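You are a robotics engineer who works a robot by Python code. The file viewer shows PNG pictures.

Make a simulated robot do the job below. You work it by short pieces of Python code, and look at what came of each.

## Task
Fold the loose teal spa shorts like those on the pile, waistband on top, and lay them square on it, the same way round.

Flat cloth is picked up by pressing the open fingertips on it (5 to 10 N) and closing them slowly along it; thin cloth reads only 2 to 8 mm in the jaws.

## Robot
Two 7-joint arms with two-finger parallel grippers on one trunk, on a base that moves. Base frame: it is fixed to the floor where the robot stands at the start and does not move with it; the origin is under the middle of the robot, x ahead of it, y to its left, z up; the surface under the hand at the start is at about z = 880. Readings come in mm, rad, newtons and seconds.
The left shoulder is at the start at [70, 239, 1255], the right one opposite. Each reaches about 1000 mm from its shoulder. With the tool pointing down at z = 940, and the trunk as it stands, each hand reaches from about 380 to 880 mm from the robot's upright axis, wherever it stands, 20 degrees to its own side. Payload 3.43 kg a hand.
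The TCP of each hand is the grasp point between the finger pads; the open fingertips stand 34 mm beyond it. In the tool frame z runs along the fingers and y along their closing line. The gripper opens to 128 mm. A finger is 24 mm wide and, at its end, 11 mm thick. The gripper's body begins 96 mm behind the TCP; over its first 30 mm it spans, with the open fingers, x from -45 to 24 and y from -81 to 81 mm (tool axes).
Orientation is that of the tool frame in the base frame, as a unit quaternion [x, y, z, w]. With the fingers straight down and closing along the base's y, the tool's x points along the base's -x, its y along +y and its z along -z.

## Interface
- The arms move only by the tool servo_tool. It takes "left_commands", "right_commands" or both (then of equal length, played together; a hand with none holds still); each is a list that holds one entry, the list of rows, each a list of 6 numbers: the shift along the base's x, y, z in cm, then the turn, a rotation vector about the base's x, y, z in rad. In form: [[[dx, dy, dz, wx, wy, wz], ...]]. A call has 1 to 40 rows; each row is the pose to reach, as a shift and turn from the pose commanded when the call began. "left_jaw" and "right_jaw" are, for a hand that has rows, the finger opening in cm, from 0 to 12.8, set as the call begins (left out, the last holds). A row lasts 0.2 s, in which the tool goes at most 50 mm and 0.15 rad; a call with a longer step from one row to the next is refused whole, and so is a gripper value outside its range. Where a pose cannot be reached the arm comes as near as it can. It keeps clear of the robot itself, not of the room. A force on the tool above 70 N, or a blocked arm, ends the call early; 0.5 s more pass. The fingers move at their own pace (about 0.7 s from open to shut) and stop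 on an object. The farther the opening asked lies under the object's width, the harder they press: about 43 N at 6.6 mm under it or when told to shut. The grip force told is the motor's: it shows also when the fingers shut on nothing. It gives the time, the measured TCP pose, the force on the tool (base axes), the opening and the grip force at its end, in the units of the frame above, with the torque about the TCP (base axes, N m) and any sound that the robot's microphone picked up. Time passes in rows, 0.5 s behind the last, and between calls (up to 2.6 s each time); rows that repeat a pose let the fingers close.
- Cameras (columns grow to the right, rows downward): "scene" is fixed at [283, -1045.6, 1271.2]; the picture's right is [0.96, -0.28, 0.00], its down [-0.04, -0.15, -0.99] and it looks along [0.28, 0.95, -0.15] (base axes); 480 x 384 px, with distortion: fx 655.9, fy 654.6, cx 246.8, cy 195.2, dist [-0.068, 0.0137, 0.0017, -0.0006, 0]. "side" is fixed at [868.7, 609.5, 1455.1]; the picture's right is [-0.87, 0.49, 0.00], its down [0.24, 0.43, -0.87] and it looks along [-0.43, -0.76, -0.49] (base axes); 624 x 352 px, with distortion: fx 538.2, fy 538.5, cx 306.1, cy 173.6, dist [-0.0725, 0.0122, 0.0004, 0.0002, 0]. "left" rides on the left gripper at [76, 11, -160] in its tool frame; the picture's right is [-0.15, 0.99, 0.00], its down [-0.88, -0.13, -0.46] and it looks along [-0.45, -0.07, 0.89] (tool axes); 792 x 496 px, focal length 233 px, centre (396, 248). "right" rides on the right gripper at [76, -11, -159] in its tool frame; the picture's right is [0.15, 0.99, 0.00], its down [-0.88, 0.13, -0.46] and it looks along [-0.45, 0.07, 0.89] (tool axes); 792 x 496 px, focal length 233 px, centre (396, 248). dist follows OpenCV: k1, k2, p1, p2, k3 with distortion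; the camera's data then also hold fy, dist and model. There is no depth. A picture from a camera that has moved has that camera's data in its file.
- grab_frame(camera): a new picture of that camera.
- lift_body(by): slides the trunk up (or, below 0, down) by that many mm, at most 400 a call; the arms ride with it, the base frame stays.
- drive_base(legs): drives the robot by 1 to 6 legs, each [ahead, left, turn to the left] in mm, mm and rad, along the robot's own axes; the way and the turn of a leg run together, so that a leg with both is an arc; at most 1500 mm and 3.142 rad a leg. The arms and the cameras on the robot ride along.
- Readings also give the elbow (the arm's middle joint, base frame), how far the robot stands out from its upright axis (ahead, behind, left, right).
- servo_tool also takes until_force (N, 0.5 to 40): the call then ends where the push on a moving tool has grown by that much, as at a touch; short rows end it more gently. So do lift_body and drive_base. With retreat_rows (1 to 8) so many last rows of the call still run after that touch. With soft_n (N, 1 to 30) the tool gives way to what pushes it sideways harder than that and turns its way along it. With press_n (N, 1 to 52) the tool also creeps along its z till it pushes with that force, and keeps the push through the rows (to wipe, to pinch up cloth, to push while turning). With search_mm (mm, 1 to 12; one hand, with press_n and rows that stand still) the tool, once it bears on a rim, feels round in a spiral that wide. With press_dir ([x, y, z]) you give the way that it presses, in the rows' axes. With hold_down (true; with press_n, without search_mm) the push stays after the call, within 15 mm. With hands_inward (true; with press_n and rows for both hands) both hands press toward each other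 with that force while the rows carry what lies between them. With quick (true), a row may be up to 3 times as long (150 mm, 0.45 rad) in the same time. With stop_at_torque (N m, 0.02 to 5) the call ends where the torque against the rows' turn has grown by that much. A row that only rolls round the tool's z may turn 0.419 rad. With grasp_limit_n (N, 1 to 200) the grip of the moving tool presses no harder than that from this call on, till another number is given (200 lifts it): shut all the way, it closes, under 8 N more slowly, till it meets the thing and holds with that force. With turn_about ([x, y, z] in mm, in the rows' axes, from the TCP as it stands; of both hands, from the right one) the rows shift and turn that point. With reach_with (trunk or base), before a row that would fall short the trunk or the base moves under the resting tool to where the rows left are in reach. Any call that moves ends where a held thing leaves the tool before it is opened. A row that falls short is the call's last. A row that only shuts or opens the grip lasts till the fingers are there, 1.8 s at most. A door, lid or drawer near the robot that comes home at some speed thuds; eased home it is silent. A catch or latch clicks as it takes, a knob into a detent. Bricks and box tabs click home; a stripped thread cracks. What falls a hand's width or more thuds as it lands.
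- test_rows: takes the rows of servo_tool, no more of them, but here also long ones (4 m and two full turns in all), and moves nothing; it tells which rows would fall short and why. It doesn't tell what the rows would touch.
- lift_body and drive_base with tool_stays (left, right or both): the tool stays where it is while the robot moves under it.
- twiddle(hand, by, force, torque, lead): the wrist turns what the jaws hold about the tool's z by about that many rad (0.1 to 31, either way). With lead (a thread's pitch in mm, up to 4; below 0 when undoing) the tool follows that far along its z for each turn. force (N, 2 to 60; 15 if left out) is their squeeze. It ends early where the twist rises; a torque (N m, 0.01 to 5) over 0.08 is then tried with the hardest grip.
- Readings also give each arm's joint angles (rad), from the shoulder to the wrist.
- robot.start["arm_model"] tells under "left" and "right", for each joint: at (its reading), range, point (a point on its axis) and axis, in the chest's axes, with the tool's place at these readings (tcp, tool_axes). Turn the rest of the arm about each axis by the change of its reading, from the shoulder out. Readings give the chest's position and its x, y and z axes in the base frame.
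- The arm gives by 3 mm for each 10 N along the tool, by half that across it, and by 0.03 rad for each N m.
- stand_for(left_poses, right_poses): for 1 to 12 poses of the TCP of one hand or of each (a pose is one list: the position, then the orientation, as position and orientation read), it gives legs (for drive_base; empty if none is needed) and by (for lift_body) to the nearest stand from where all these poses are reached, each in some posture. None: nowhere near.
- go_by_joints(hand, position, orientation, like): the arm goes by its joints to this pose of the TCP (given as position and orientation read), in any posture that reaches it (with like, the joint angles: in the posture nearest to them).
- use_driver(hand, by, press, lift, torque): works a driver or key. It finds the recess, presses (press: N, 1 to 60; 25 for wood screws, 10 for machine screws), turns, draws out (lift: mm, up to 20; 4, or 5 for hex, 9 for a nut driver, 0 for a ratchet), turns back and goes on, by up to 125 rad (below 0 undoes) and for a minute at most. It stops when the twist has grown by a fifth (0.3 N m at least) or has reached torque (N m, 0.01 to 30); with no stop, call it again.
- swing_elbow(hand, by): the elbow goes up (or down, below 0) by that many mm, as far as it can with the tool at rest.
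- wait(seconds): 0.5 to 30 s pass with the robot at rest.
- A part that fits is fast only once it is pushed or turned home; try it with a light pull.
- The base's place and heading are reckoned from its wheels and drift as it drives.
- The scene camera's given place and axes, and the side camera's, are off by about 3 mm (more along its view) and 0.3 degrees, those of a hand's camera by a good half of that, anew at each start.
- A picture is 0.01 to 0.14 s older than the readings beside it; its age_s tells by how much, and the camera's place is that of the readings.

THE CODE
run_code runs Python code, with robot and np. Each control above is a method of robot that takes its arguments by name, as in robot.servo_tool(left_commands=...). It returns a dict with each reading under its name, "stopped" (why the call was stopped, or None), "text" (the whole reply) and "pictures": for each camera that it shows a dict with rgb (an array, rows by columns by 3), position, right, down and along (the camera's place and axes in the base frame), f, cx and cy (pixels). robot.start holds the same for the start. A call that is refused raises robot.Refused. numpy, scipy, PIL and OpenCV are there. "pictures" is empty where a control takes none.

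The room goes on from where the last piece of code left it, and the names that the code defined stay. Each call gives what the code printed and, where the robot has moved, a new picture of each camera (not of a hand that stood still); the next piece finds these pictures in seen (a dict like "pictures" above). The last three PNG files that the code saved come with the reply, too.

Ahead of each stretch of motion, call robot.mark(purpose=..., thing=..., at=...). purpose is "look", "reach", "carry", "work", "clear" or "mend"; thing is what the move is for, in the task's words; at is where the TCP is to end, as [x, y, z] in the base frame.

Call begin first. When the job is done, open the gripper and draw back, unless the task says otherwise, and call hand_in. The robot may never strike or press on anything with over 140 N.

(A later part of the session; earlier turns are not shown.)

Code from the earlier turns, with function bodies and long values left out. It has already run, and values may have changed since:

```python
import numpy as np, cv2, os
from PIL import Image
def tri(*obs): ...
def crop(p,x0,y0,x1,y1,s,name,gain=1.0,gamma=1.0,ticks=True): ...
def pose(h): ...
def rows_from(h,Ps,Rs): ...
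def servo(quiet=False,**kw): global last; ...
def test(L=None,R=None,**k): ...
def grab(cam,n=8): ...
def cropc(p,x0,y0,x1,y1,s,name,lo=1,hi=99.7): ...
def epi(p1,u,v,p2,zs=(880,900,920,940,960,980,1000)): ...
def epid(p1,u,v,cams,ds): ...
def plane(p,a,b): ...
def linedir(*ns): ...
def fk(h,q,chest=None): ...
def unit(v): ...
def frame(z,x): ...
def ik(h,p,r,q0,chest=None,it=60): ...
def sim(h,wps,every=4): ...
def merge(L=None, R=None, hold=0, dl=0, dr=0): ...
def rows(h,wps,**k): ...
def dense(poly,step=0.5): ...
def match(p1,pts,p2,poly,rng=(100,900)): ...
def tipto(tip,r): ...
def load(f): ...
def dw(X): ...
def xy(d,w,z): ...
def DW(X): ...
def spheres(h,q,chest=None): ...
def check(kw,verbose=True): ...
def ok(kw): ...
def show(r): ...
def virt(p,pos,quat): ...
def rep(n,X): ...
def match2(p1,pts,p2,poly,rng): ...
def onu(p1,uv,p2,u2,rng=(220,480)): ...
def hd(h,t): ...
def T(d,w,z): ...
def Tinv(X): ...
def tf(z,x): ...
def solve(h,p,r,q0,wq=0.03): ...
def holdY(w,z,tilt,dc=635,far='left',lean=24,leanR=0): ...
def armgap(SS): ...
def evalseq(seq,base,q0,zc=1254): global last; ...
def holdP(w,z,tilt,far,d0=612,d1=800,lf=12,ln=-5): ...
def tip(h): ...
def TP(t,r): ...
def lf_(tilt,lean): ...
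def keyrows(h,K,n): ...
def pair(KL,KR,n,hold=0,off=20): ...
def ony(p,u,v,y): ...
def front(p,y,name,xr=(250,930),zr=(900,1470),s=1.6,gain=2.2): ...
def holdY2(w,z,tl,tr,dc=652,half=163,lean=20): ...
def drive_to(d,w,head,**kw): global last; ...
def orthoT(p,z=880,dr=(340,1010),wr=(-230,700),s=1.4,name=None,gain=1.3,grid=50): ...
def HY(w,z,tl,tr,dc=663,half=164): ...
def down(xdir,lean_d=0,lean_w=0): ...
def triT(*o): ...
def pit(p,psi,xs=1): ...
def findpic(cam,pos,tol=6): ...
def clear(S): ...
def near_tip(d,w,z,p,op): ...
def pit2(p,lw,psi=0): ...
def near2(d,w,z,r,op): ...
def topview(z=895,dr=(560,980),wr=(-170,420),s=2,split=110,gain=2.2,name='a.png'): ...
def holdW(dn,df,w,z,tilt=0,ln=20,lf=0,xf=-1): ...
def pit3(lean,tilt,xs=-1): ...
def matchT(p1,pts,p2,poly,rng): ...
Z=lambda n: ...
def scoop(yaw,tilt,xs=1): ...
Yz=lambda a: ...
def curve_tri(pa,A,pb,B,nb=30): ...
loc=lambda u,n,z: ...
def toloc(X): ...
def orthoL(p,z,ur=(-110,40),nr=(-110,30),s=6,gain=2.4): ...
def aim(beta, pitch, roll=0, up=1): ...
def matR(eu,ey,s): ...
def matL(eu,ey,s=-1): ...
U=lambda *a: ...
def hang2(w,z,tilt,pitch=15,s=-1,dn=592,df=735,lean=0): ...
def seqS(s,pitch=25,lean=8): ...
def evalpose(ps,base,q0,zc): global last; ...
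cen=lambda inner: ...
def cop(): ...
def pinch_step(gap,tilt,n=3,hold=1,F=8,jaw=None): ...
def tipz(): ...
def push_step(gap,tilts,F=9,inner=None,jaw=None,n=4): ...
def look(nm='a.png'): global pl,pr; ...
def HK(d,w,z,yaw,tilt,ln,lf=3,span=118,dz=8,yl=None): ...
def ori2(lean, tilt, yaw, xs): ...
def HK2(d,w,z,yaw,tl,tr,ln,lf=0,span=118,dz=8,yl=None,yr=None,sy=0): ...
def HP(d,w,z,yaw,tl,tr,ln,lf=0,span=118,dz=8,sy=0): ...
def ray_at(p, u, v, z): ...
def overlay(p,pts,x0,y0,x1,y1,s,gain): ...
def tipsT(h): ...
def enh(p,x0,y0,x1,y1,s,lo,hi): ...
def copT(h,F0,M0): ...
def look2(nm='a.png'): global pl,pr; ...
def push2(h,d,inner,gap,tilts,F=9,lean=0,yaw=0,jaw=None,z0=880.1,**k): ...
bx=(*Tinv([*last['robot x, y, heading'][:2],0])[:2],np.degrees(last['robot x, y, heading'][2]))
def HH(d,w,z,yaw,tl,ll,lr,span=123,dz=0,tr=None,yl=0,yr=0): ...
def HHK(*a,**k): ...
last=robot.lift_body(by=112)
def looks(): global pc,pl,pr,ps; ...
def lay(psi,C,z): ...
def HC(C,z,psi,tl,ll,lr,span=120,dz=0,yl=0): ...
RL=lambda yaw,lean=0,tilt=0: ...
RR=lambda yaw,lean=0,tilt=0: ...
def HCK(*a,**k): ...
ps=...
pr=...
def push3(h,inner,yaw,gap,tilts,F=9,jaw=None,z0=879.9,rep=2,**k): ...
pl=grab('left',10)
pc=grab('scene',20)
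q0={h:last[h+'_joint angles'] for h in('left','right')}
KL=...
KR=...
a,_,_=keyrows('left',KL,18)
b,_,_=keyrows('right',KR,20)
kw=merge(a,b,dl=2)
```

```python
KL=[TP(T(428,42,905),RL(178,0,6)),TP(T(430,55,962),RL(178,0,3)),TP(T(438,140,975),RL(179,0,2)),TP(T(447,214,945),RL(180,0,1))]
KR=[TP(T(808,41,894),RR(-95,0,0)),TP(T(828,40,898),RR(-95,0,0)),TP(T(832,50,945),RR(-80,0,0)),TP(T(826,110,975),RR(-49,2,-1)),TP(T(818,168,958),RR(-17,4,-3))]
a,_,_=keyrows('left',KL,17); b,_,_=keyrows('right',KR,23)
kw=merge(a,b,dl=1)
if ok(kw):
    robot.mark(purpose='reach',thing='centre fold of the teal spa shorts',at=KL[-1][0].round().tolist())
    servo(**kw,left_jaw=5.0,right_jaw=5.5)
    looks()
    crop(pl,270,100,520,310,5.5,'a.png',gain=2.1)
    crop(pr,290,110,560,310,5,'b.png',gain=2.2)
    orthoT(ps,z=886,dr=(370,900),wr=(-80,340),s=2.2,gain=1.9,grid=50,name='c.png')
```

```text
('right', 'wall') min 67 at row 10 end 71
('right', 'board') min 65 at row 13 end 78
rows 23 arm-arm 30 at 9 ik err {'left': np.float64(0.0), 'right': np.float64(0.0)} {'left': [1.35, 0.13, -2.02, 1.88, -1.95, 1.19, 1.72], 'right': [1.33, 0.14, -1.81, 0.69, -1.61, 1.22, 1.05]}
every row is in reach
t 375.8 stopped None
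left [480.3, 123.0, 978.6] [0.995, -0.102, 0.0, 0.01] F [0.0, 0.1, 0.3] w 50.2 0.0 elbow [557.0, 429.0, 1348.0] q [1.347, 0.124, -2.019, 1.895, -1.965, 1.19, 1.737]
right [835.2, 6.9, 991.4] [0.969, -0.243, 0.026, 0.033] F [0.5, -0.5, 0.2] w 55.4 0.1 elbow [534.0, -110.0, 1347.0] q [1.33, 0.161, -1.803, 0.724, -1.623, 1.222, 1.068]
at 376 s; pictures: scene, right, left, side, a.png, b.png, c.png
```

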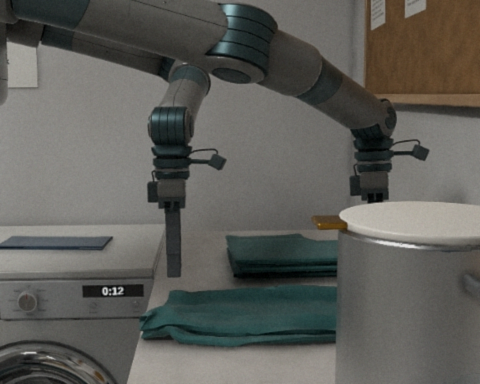

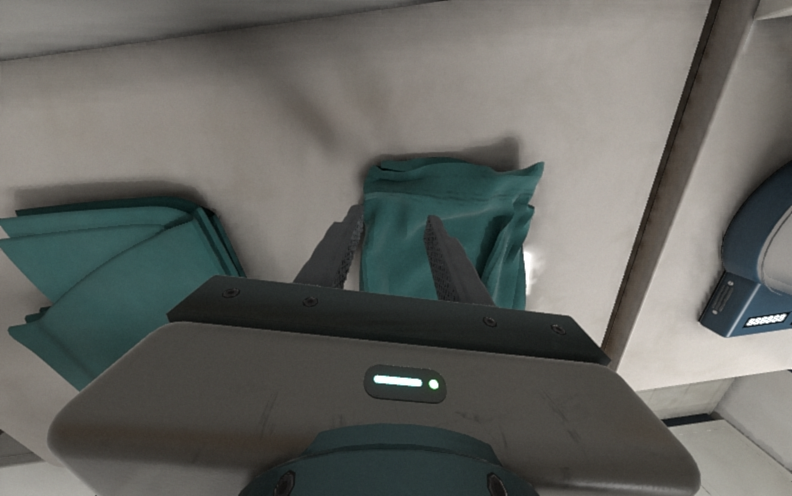

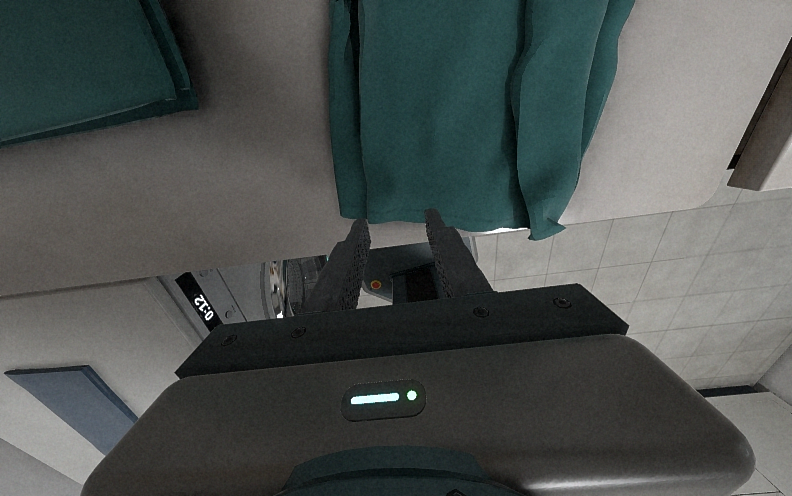

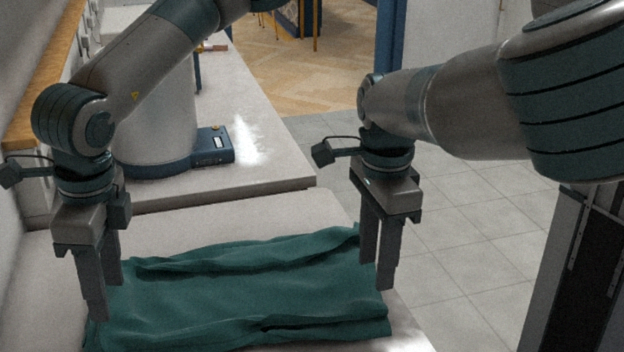

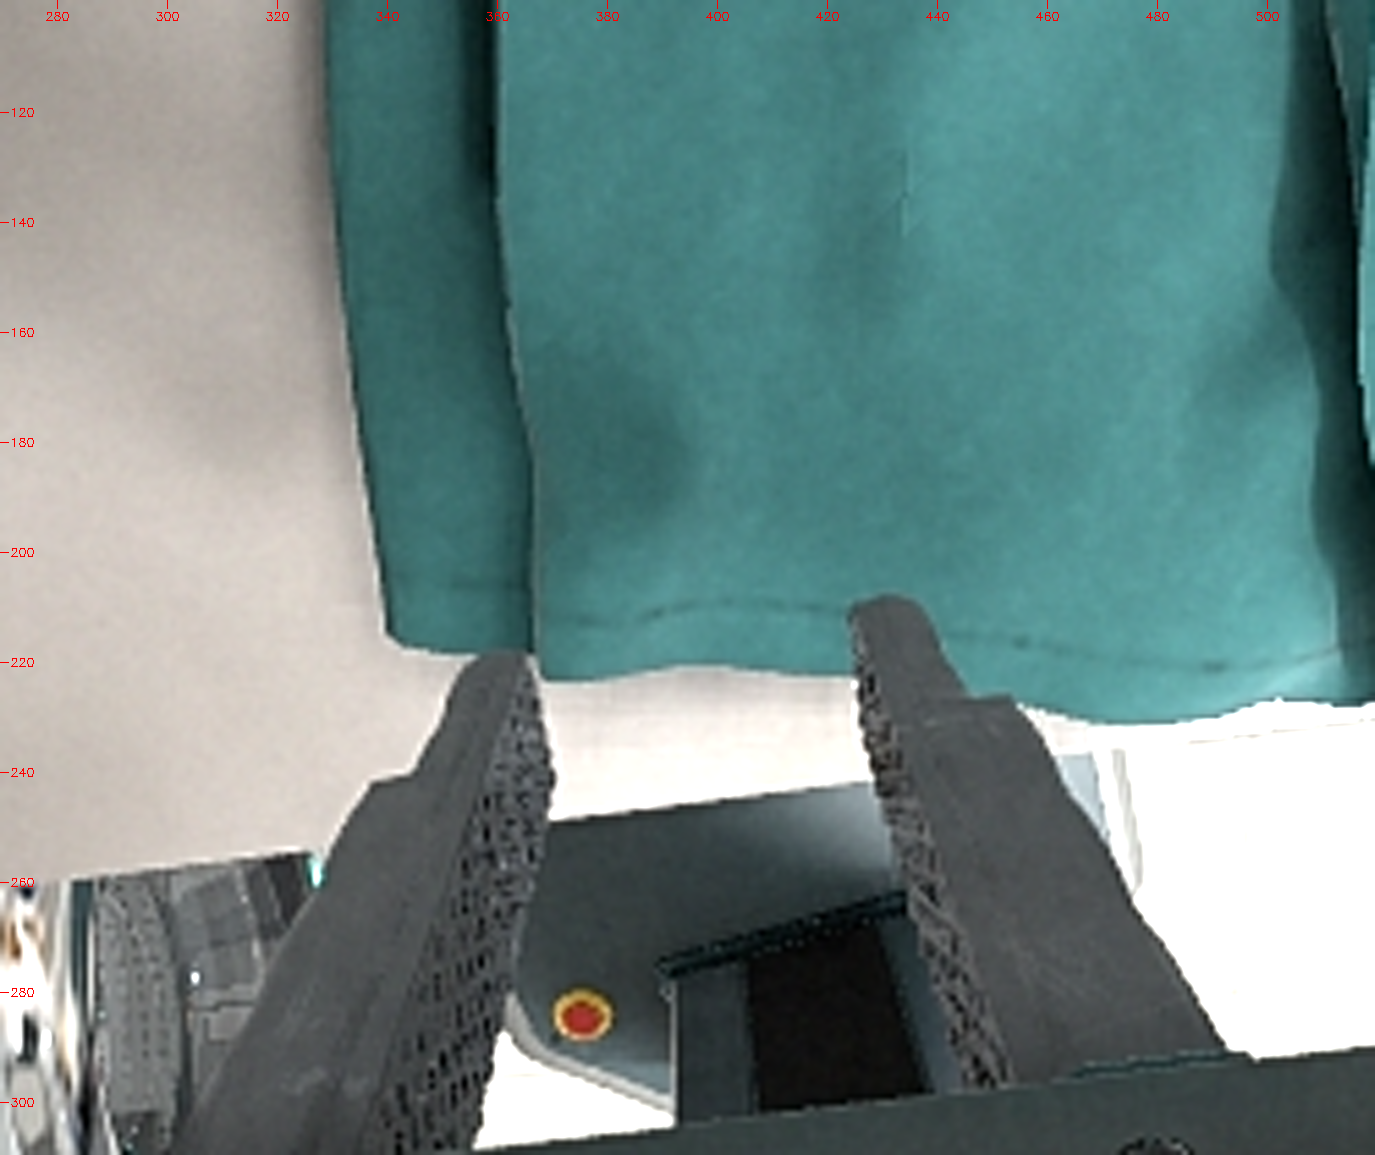

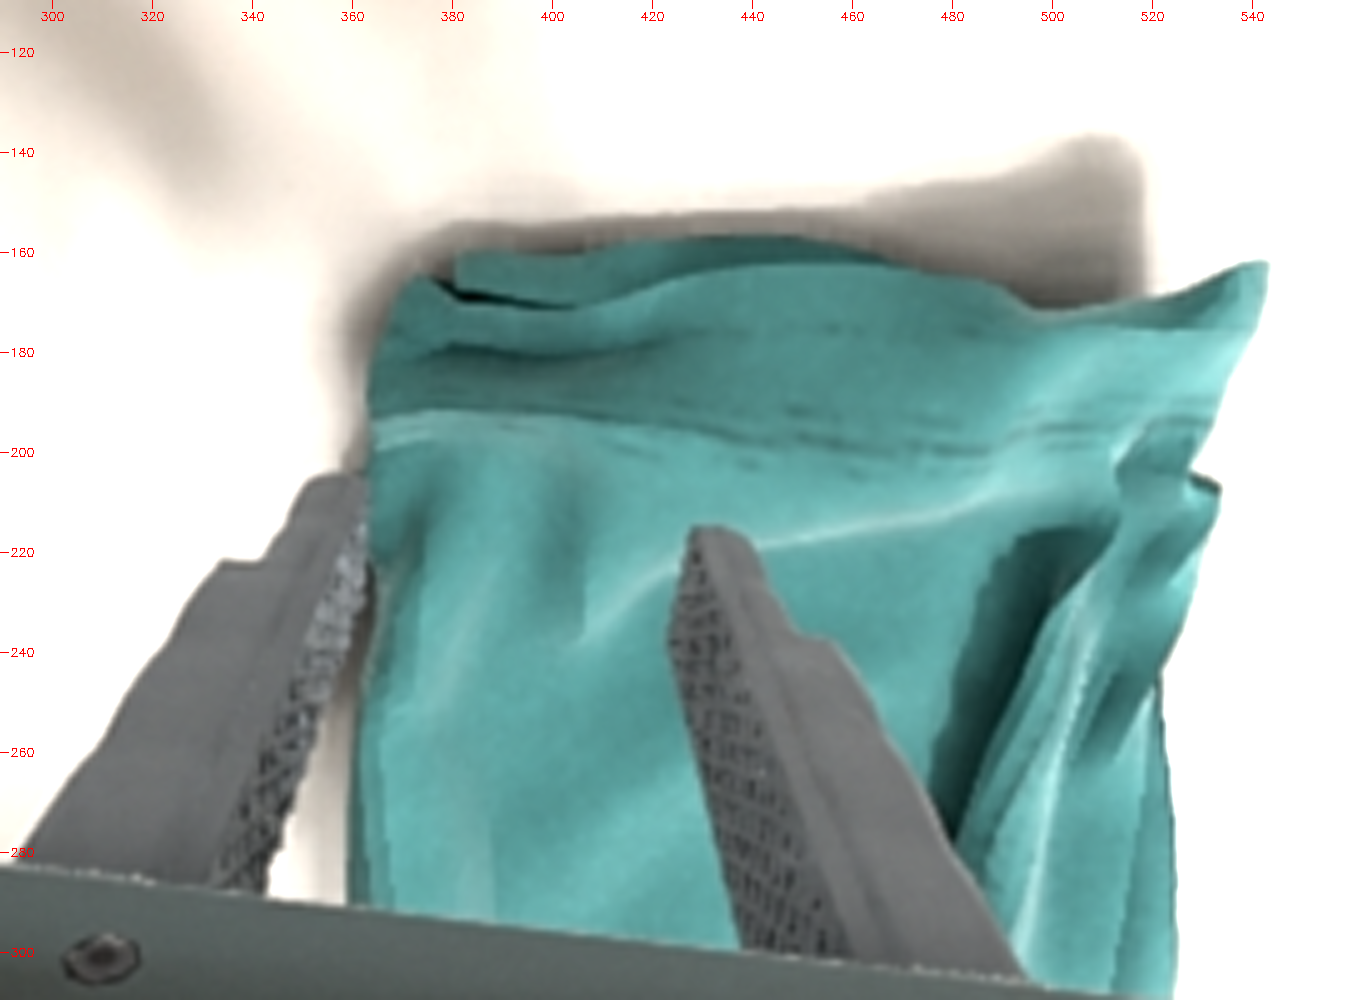

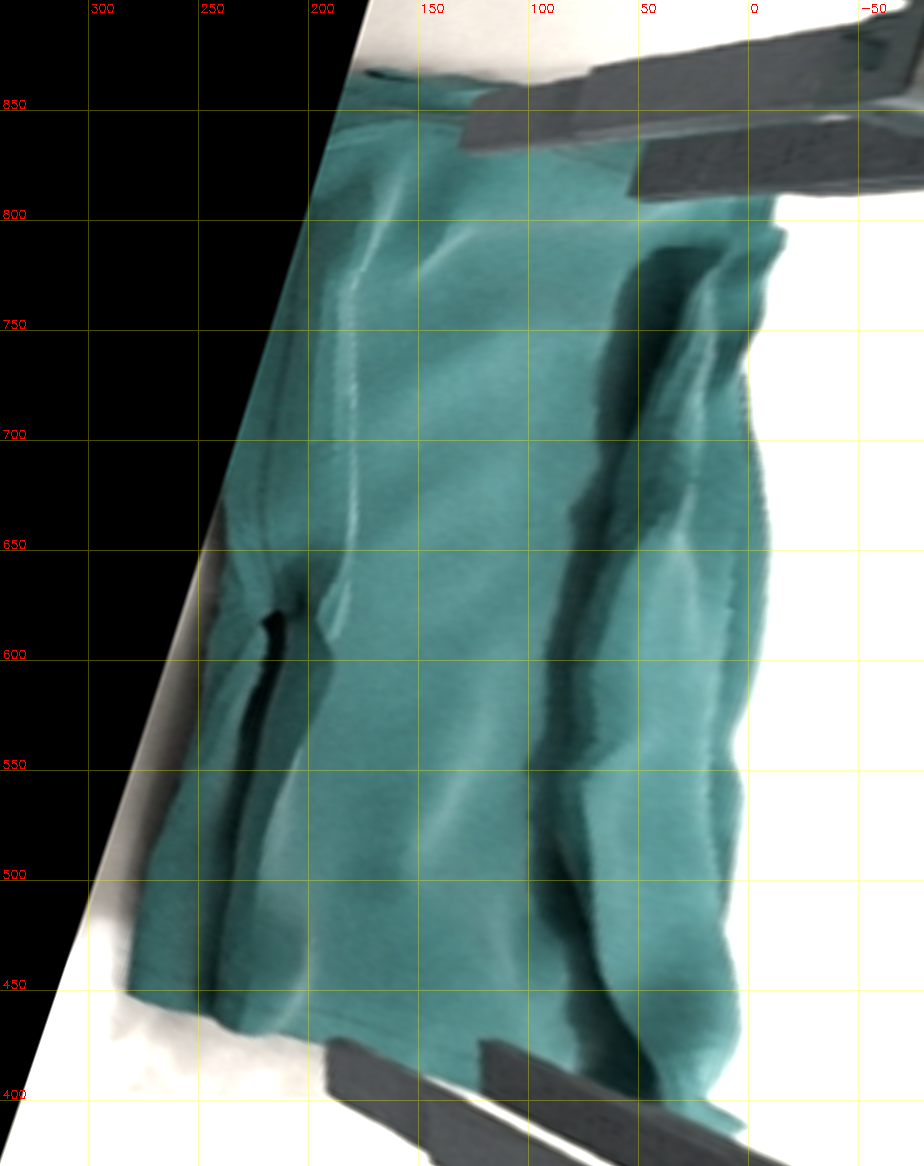

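```python
import inspect
looks()
print(Tinv(tip('left')), Tinv(tip('right')))
```

```text
[446.95237235 214.05181936 944.6067964 ] [819.31322237 168.09520373 957.52004701]
at 376 s; pictures: none, as the robot has not moved
```

```python
a=orthoT(pl,z=883,dr=(380,640),wr=(-80,360),s=2.2,name='a.png',gain=1.4,grid=20)
b=orthoT(ps,z=883,dr=(380,950),wr=(-130,680),s=1.4,name='b.png',gain=1.3)
c=orthoT(pr,z=883,dr=(620,940),wr=(-80,360),s=2.2,name='c.png',gain=1.4,grid=20)
```

```text
at 376 s; pictures: a.png, b.png, c.png
```

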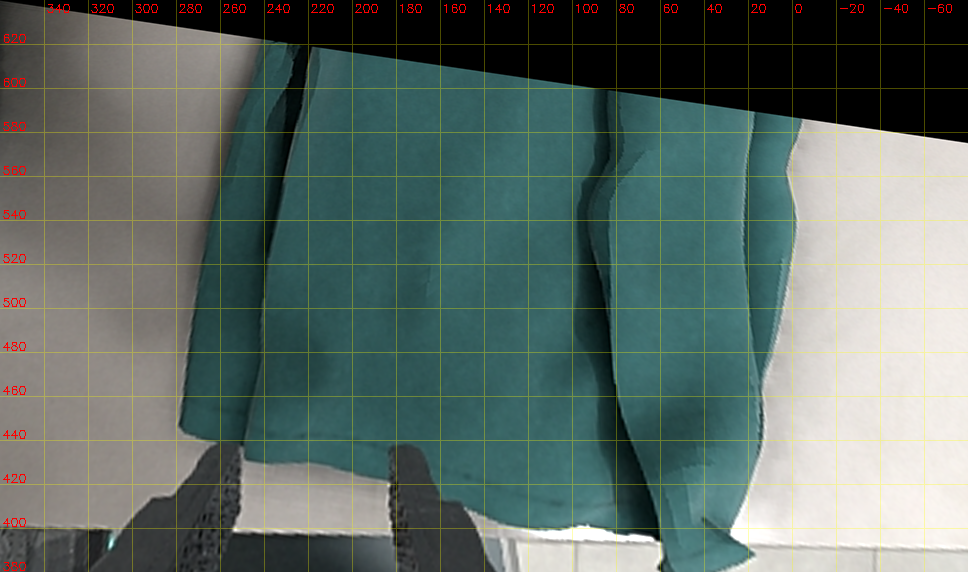

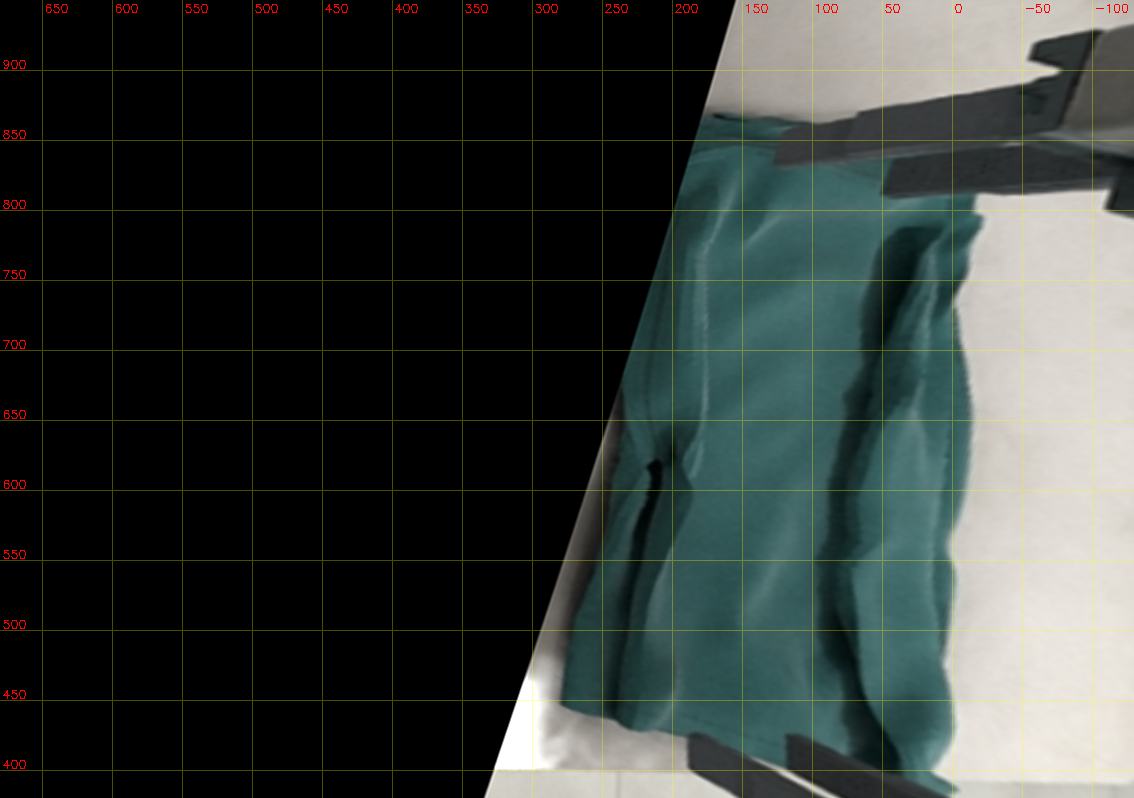

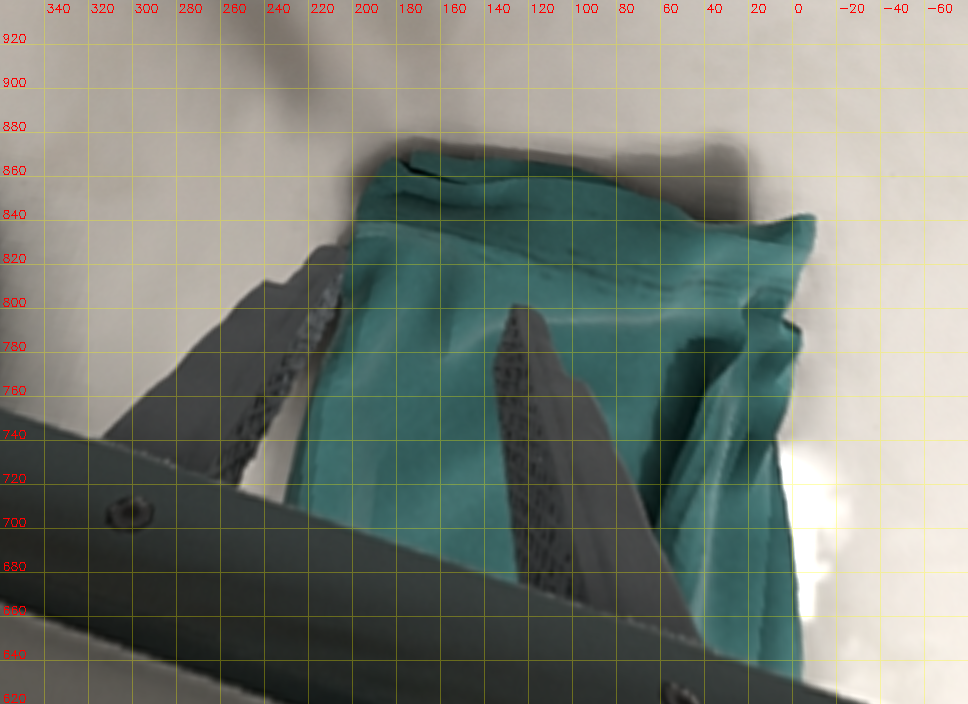

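```python
Image.fromarray(np.clip(pl['rgb']*1.3,0,255).astype(np.uint8)).resize((1188,744),Image.BICUBIC).save('a.png')
Image.fromarray(np.clip(ps['rgb']*1.2,0,255).astype(np.uint8)).resize((1248,704),Image.BICUBIC).save('b.png')
Image.fromarray(np.clip(pc['rgb']*1.2,0,255).astype(np.uint8)).resize((1200,960),Image.BICUBIC).save('c.png')
print(last['left_joints'] if 'left_joints' in last else [k for k in last])
```

```text
['stopped', 'text', 'time_s', 'left_position', 'left_orientation', 'left_force', 'left_ft_torque', 'left_gripper_width', 'left_gripper_force', 'left_joint angles', 'left_elbow', 'right_position', 'right_orientation', 'right_force', 'right_ft_torque', 'right_gripper_width', 'right_gripper_force', 'right_joint angles', 'right_elbow', "left joints allow a turn about the tool's z of", "right joints allow a turn about the tool's z of", 'trunk travel left (down, up)', 'robot x, y, heading', 'stands out', 'chest position', 'chest axes', 'stops so far', 'pictures']
at 376 s; pictures: a.png, b.png, c.png
```

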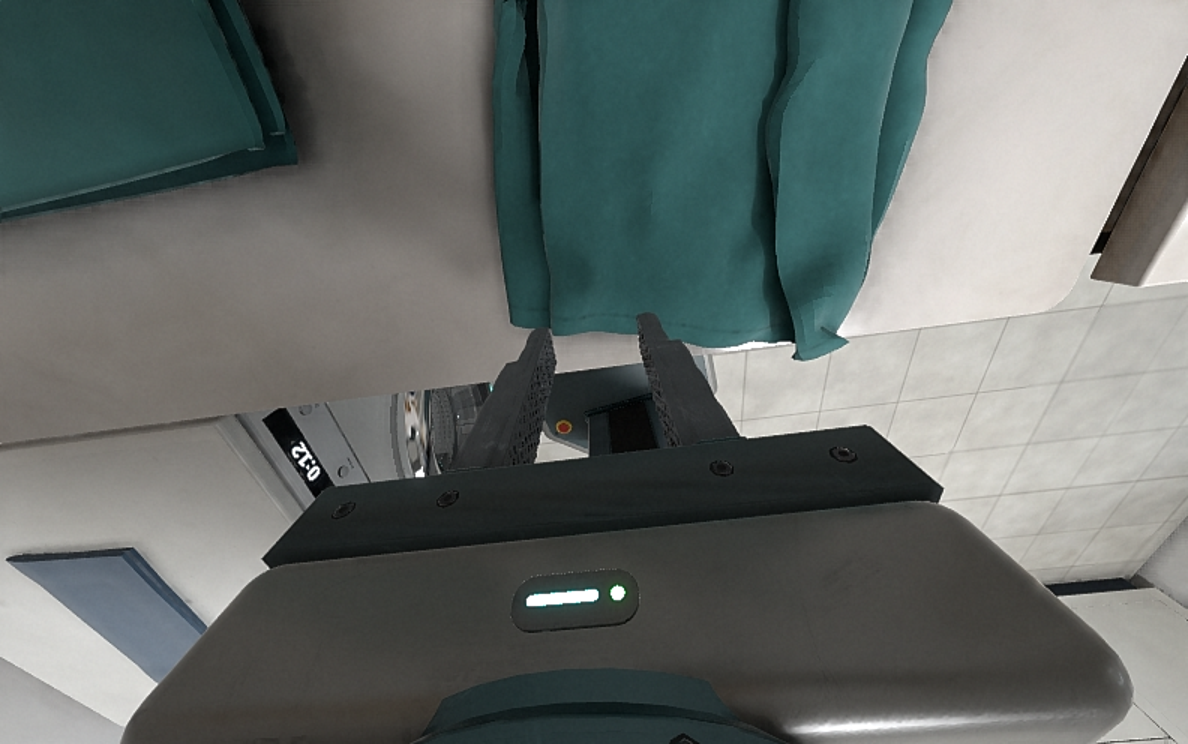

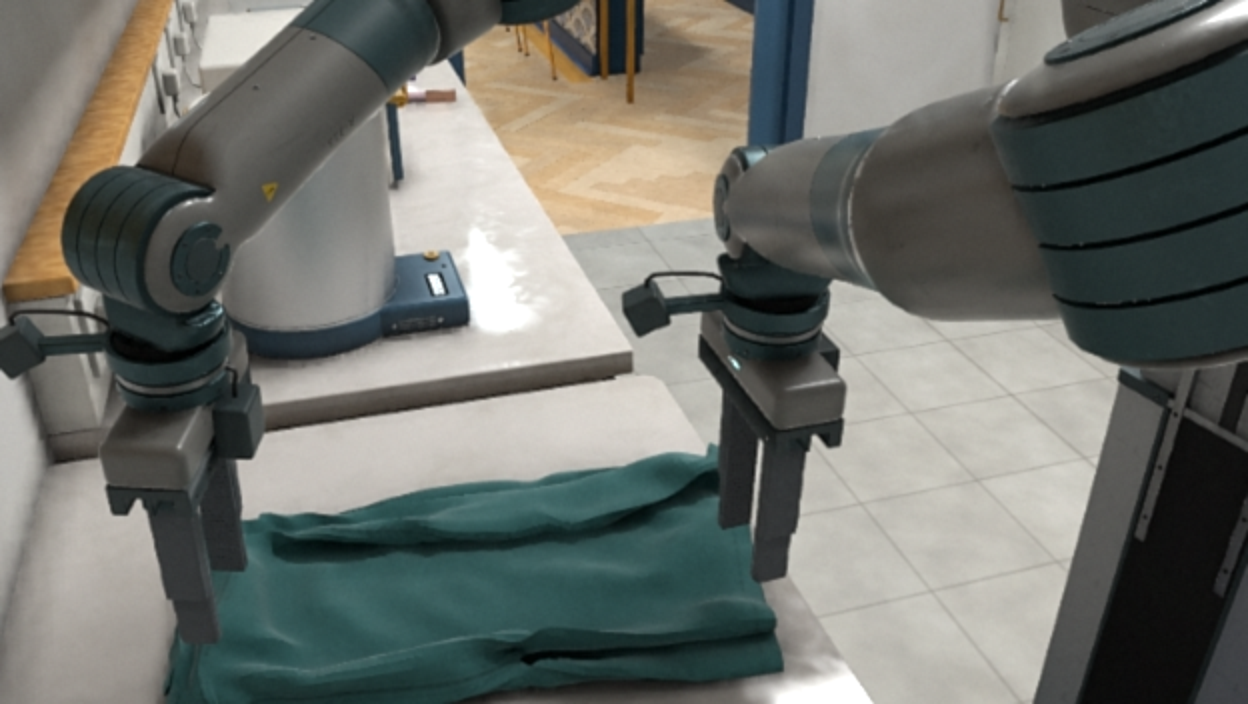

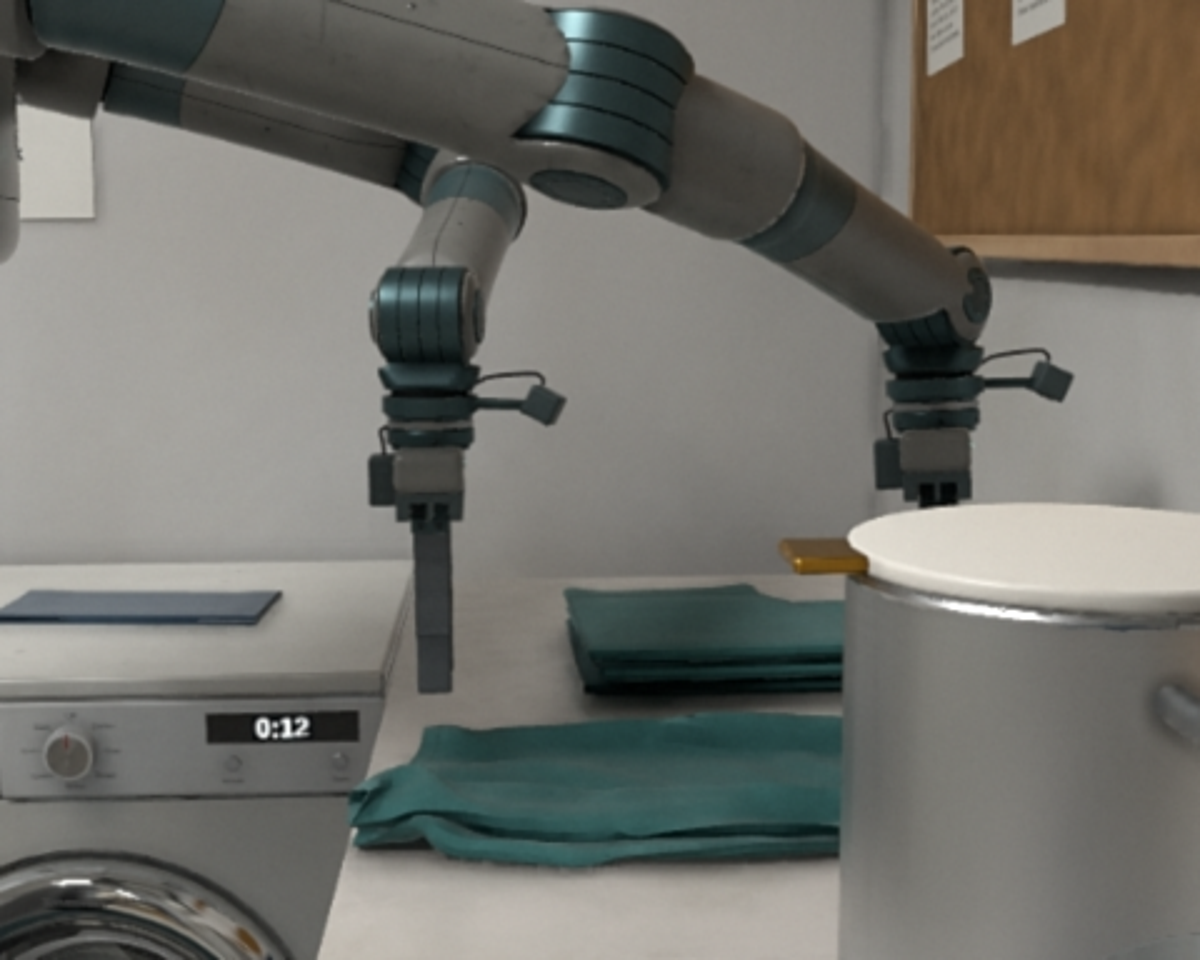

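```python
Image.fromarray(np.clip(pl['rgb'][150:260,310:470]*1.8,0,255).astype(np.uint8)).resize((1280,880),Image.BICUBIC).save('a.png')
Image.fromarray(np.clip(ps['rgb'][280:352,230:410]*1.8,0,255).astype(np.uint8)).resize((1440,576),Image.BICUBIC).save('b.png')
```

```text
at 376 s; pictures: a.png, b.png
```

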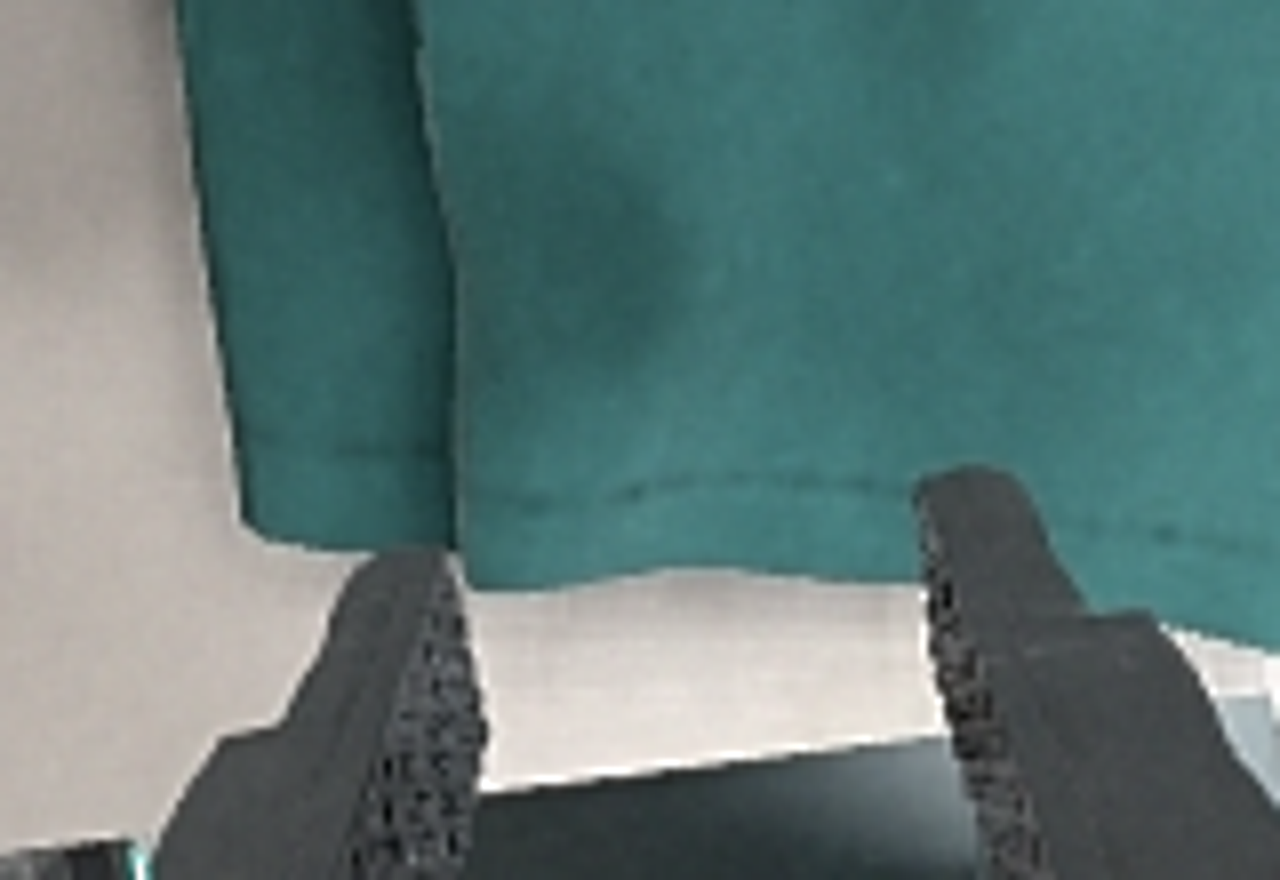

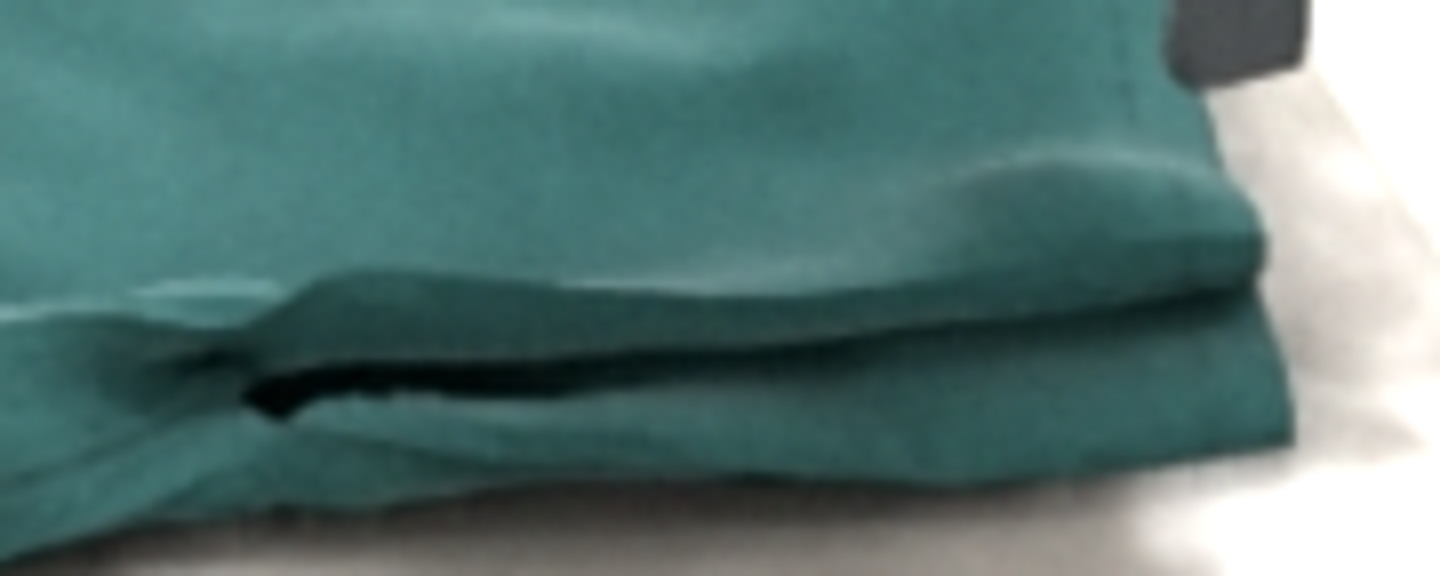

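```python
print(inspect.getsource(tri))
Al=(310+462/8-.5,150+585/8-.5); Bl=(310+241/8-.5,150+520/8-.5)
As=(230+1265/8-.5,280+240/8-.5); Bs=(230+1295/8-.5,280+440/8-.5)
try:
    print(triT((pl,*Al),(ps,*As)), triT((pl,*Bl),(ps,*Bs)))
except Exception as e:
    print(e); print(triT((pl,Al),(ps,As)), triT((pl,Bl),(ps,Bs)))
print(Tinv(ray_at(pl,*Bl,884)),Tinv(ray_at(ps,*Bs,884)))
```

```text
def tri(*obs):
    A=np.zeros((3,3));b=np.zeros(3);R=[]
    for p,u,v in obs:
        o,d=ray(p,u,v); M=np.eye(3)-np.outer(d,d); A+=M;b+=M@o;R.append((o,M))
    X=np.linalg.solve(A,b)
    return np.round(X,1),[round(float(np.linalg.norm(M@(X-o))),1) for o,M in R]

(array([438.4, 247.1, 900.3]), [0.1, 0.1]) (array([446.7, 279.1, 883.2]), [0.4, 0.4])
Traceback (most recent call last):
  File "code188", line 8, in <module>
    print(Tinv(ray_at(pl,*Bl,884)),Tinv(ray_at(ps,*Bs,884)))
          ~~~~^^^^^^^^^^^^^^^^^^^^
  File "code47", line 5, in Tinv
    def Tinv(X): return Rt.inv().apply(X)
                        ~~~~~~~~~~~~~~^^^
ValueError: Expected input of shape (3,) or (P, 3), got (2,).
at 376 s; pictures: none, as the robot has not moved
```

```python
q0={'left':last['left_joint angles'],'right':last['right_joint angles']}
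print(np.round(q0['left'],2),np.round(q0['right'],2),last['chest position'],last['trunk travel left (down, up)'])
print({h:[j['range'] for j in robot.start['arm_model'][h]['joints']] if 'joints' in robot.start['arm_model'][h] else list(robot.start['arm_model'][h].keys()) for h in ('left','right')})
B=(24,196,-2.3)
for zc in (1305,):
  seq=[('now',{'left':(tip('left'),pose('left')[1]),'right':(tip('right'),pose('right')[1])},zc),
   ('grip',{'left':(T(455,235,882),RL(168,0,12.5)),'right':(T(843,150,882),RR(-13,0,-12.5))},zc),
   ('up1',{'left':(T(470,200,1020),RL(168,0,5)),'right':(T(858,115,1020),RR(-13,0,-5))},zc),
   ('up2',{'left':(T(480,200,1190),RL(160,0,0)),'right':(T(858,70,1190),RR(-20,0,0))},zc+100),
   ('t45',{'left':(T(590,360,1220),RL(135,0,0)),'right':(T(872,78,1220),RR(-45,0,0))},zc+140),
   ('t70',{'left':(T(720,470,1220),RL(110,0,0)),'right':(T(856,95,1220),RR(-70,0,0))},zc+140),
   ('t90',{'left':(T(830,540,1200),RL(95,0,15)),'right':(T(800,140,1200),RR(-85,0,-15))},zc+140),
   ('t90b',{'left':(T(830,540,1200),RL(95,0,-15)),'right':(T(800,140,1200),RR(-85,0,15))},zc+140),
   ]
  evalseq(seq,B,q0)
```

```text
[ 1.35  0.12 -2.02  1.9  -1.96  1.19  1.74] [ 1.33  0.16 -1.8   0.72 -1.62  1.22  1.07] [69.0, 185.4, 1456.1] [-936.0, 4.0]
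{'left': ['at', 'range', 'point', 'axis', 'slides', 'tcp', 'tool_axes'], 'right': ['at', 'range', 'point', 'axis', 'slides', 'tcp', 'tool_axes']}
now: l q[1.6, 0.2, -1.8, 2.1, -1.7, 1.3, 1.7] e0/0.00 table175 | r q[1.5, 0.3, -1.8, 0.9, -1.6, 1.4, 1.1] e0/0.00 wall69 | arms 135 hands 196
grip: l q[1.4, 0.3, -1.9, 2.0, -1.8, 1.1, 1.4] e0/0.00 table99 | r q[1.4, -0.1, -1.8, 0.2, -1.6, 1.5, 0.7] e7/0.02 wall34 | arms 81 hands 219
up1: l q[1.7, 0.2, -1.7, 2.0, -1.5, 1.3, 1.4] e0/0.00 pile236 | r q[1.6, -0.0, -1.7, 0.1, -1.5, 1.6, 0.5] e10/0.02 board-8 | arms 25 hands 242
up2: l q[1.8, 0.1, -1.7, 1.9, -1.4, 1.4, 1.3] e0/0.00 board380 | r q[1.6, 0.1, -1.7, 0.1, -1.4, 1.7, 0.5] e19/0.05 board-25 | arms 40 hands 258
t45: l q[1.7, 0.4, -1.7, 1.8, -1.4, 1.5, 0.4] e0/0.00 board289 | r q[1.6, 0.0, -1.7, 0.1, -1.4, 1.7, 1.0] e10/0.03 board-8 | arms 179 hands 239
t70: l q[1.7, 0.4, -1.7, 1.2, -1.4, 1.5, -0.6] e0/0.00 board163 | r q[1.6, 0.0, -1.7, 0.1, -1.4, 1.7, 1.4] e19/0.05 board4 | arms 241 hands 236
t90: l q[1.6, 0.0, -1.6, 0.2, -1.6, 1.7, -1.5] e52/0.13 board76 | r q[1.6, -0.0, -1.7, 0.1, -1.4, 1.9, 1.8] e5/0.01 board20 | arms 237 hands 224
t90b: l q[1.6, 0.4, -1.5, 1.0, -1.7, 1.4, -1.1] e0/0.00 board88 | r q[1.6, -0.1, -1.8, 0.1, -1.4, 1.6, 1.8] e90/0.24 board4 | arms 222 hands 209
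at 376 s; pictures: none, as the robot has not moved
```

```python
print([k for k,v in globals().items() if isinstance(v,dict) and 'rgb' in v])
print(robot.start['pictures'].keys())
P=robot.start['pictures']
a=orthoT(P['side'],z=882,dr=(340,1000),wr=(-230,500),s=1.4,name='a.png',gain=1.3)
Image.fromarray(np.hstack([P['left']['rgb'],P['right']['rgb']])).save('b.png')
print(Tinv(RR(-90,0,20).apply([0,0,1])),Tinv(RL(90,0,-20).apply([0,0,1])),Tinv(RR(0,0,-12).apply([0,0,1])),Tinv(RL(180,0,12).apply([0,0,1])))
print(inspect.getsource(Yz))
```

```text
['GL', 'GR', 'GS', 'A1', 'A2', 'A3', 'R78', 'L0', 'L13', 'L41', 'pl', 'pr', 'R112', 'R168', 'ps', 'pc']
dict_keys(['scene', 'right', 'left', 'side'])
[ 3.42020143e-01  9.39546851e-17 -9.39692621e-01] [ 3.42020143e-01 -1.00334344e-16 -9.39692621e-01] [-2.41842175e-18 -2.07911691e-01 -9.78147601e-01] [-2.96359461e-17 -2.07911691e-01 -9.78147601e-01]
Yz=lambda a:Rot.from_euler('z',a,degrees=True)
at 376 s; pictures: a.png, b.png
```

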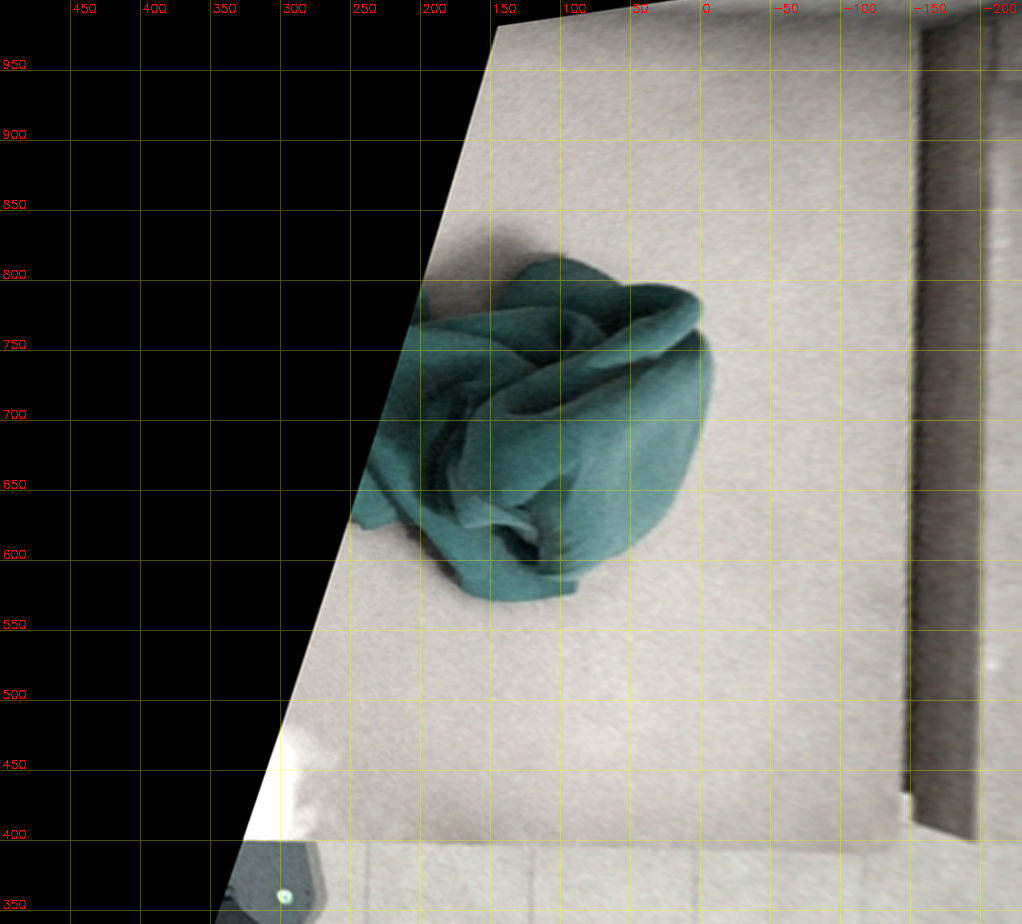

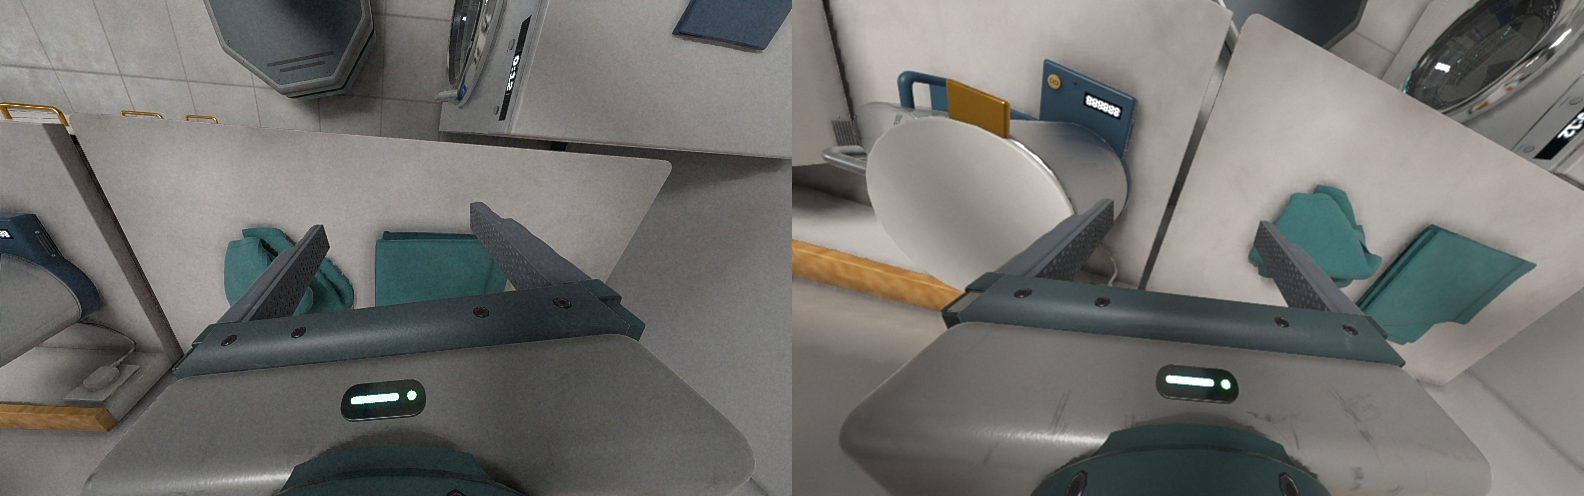

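```python
ims=[]
for k in ['GL','GR','A1','A2','A3','R78','L0','L13','L41','R112','R168','pr']:
    p=globals()[k]
    im=orthoT(p,z=923,dr=(520,900),wr=(300,700),s=0.95,gain=1.5); cv2.putText(im,k,(150,40),0,0.8,(255,255,0),2); ims.append(im)
Image.fromarray(np.vstack([np.hstack(ims[i:i+4]) for i in (0,4,8)])).save('a.png')
```

```text
at 376 s; pictures: a.png
```

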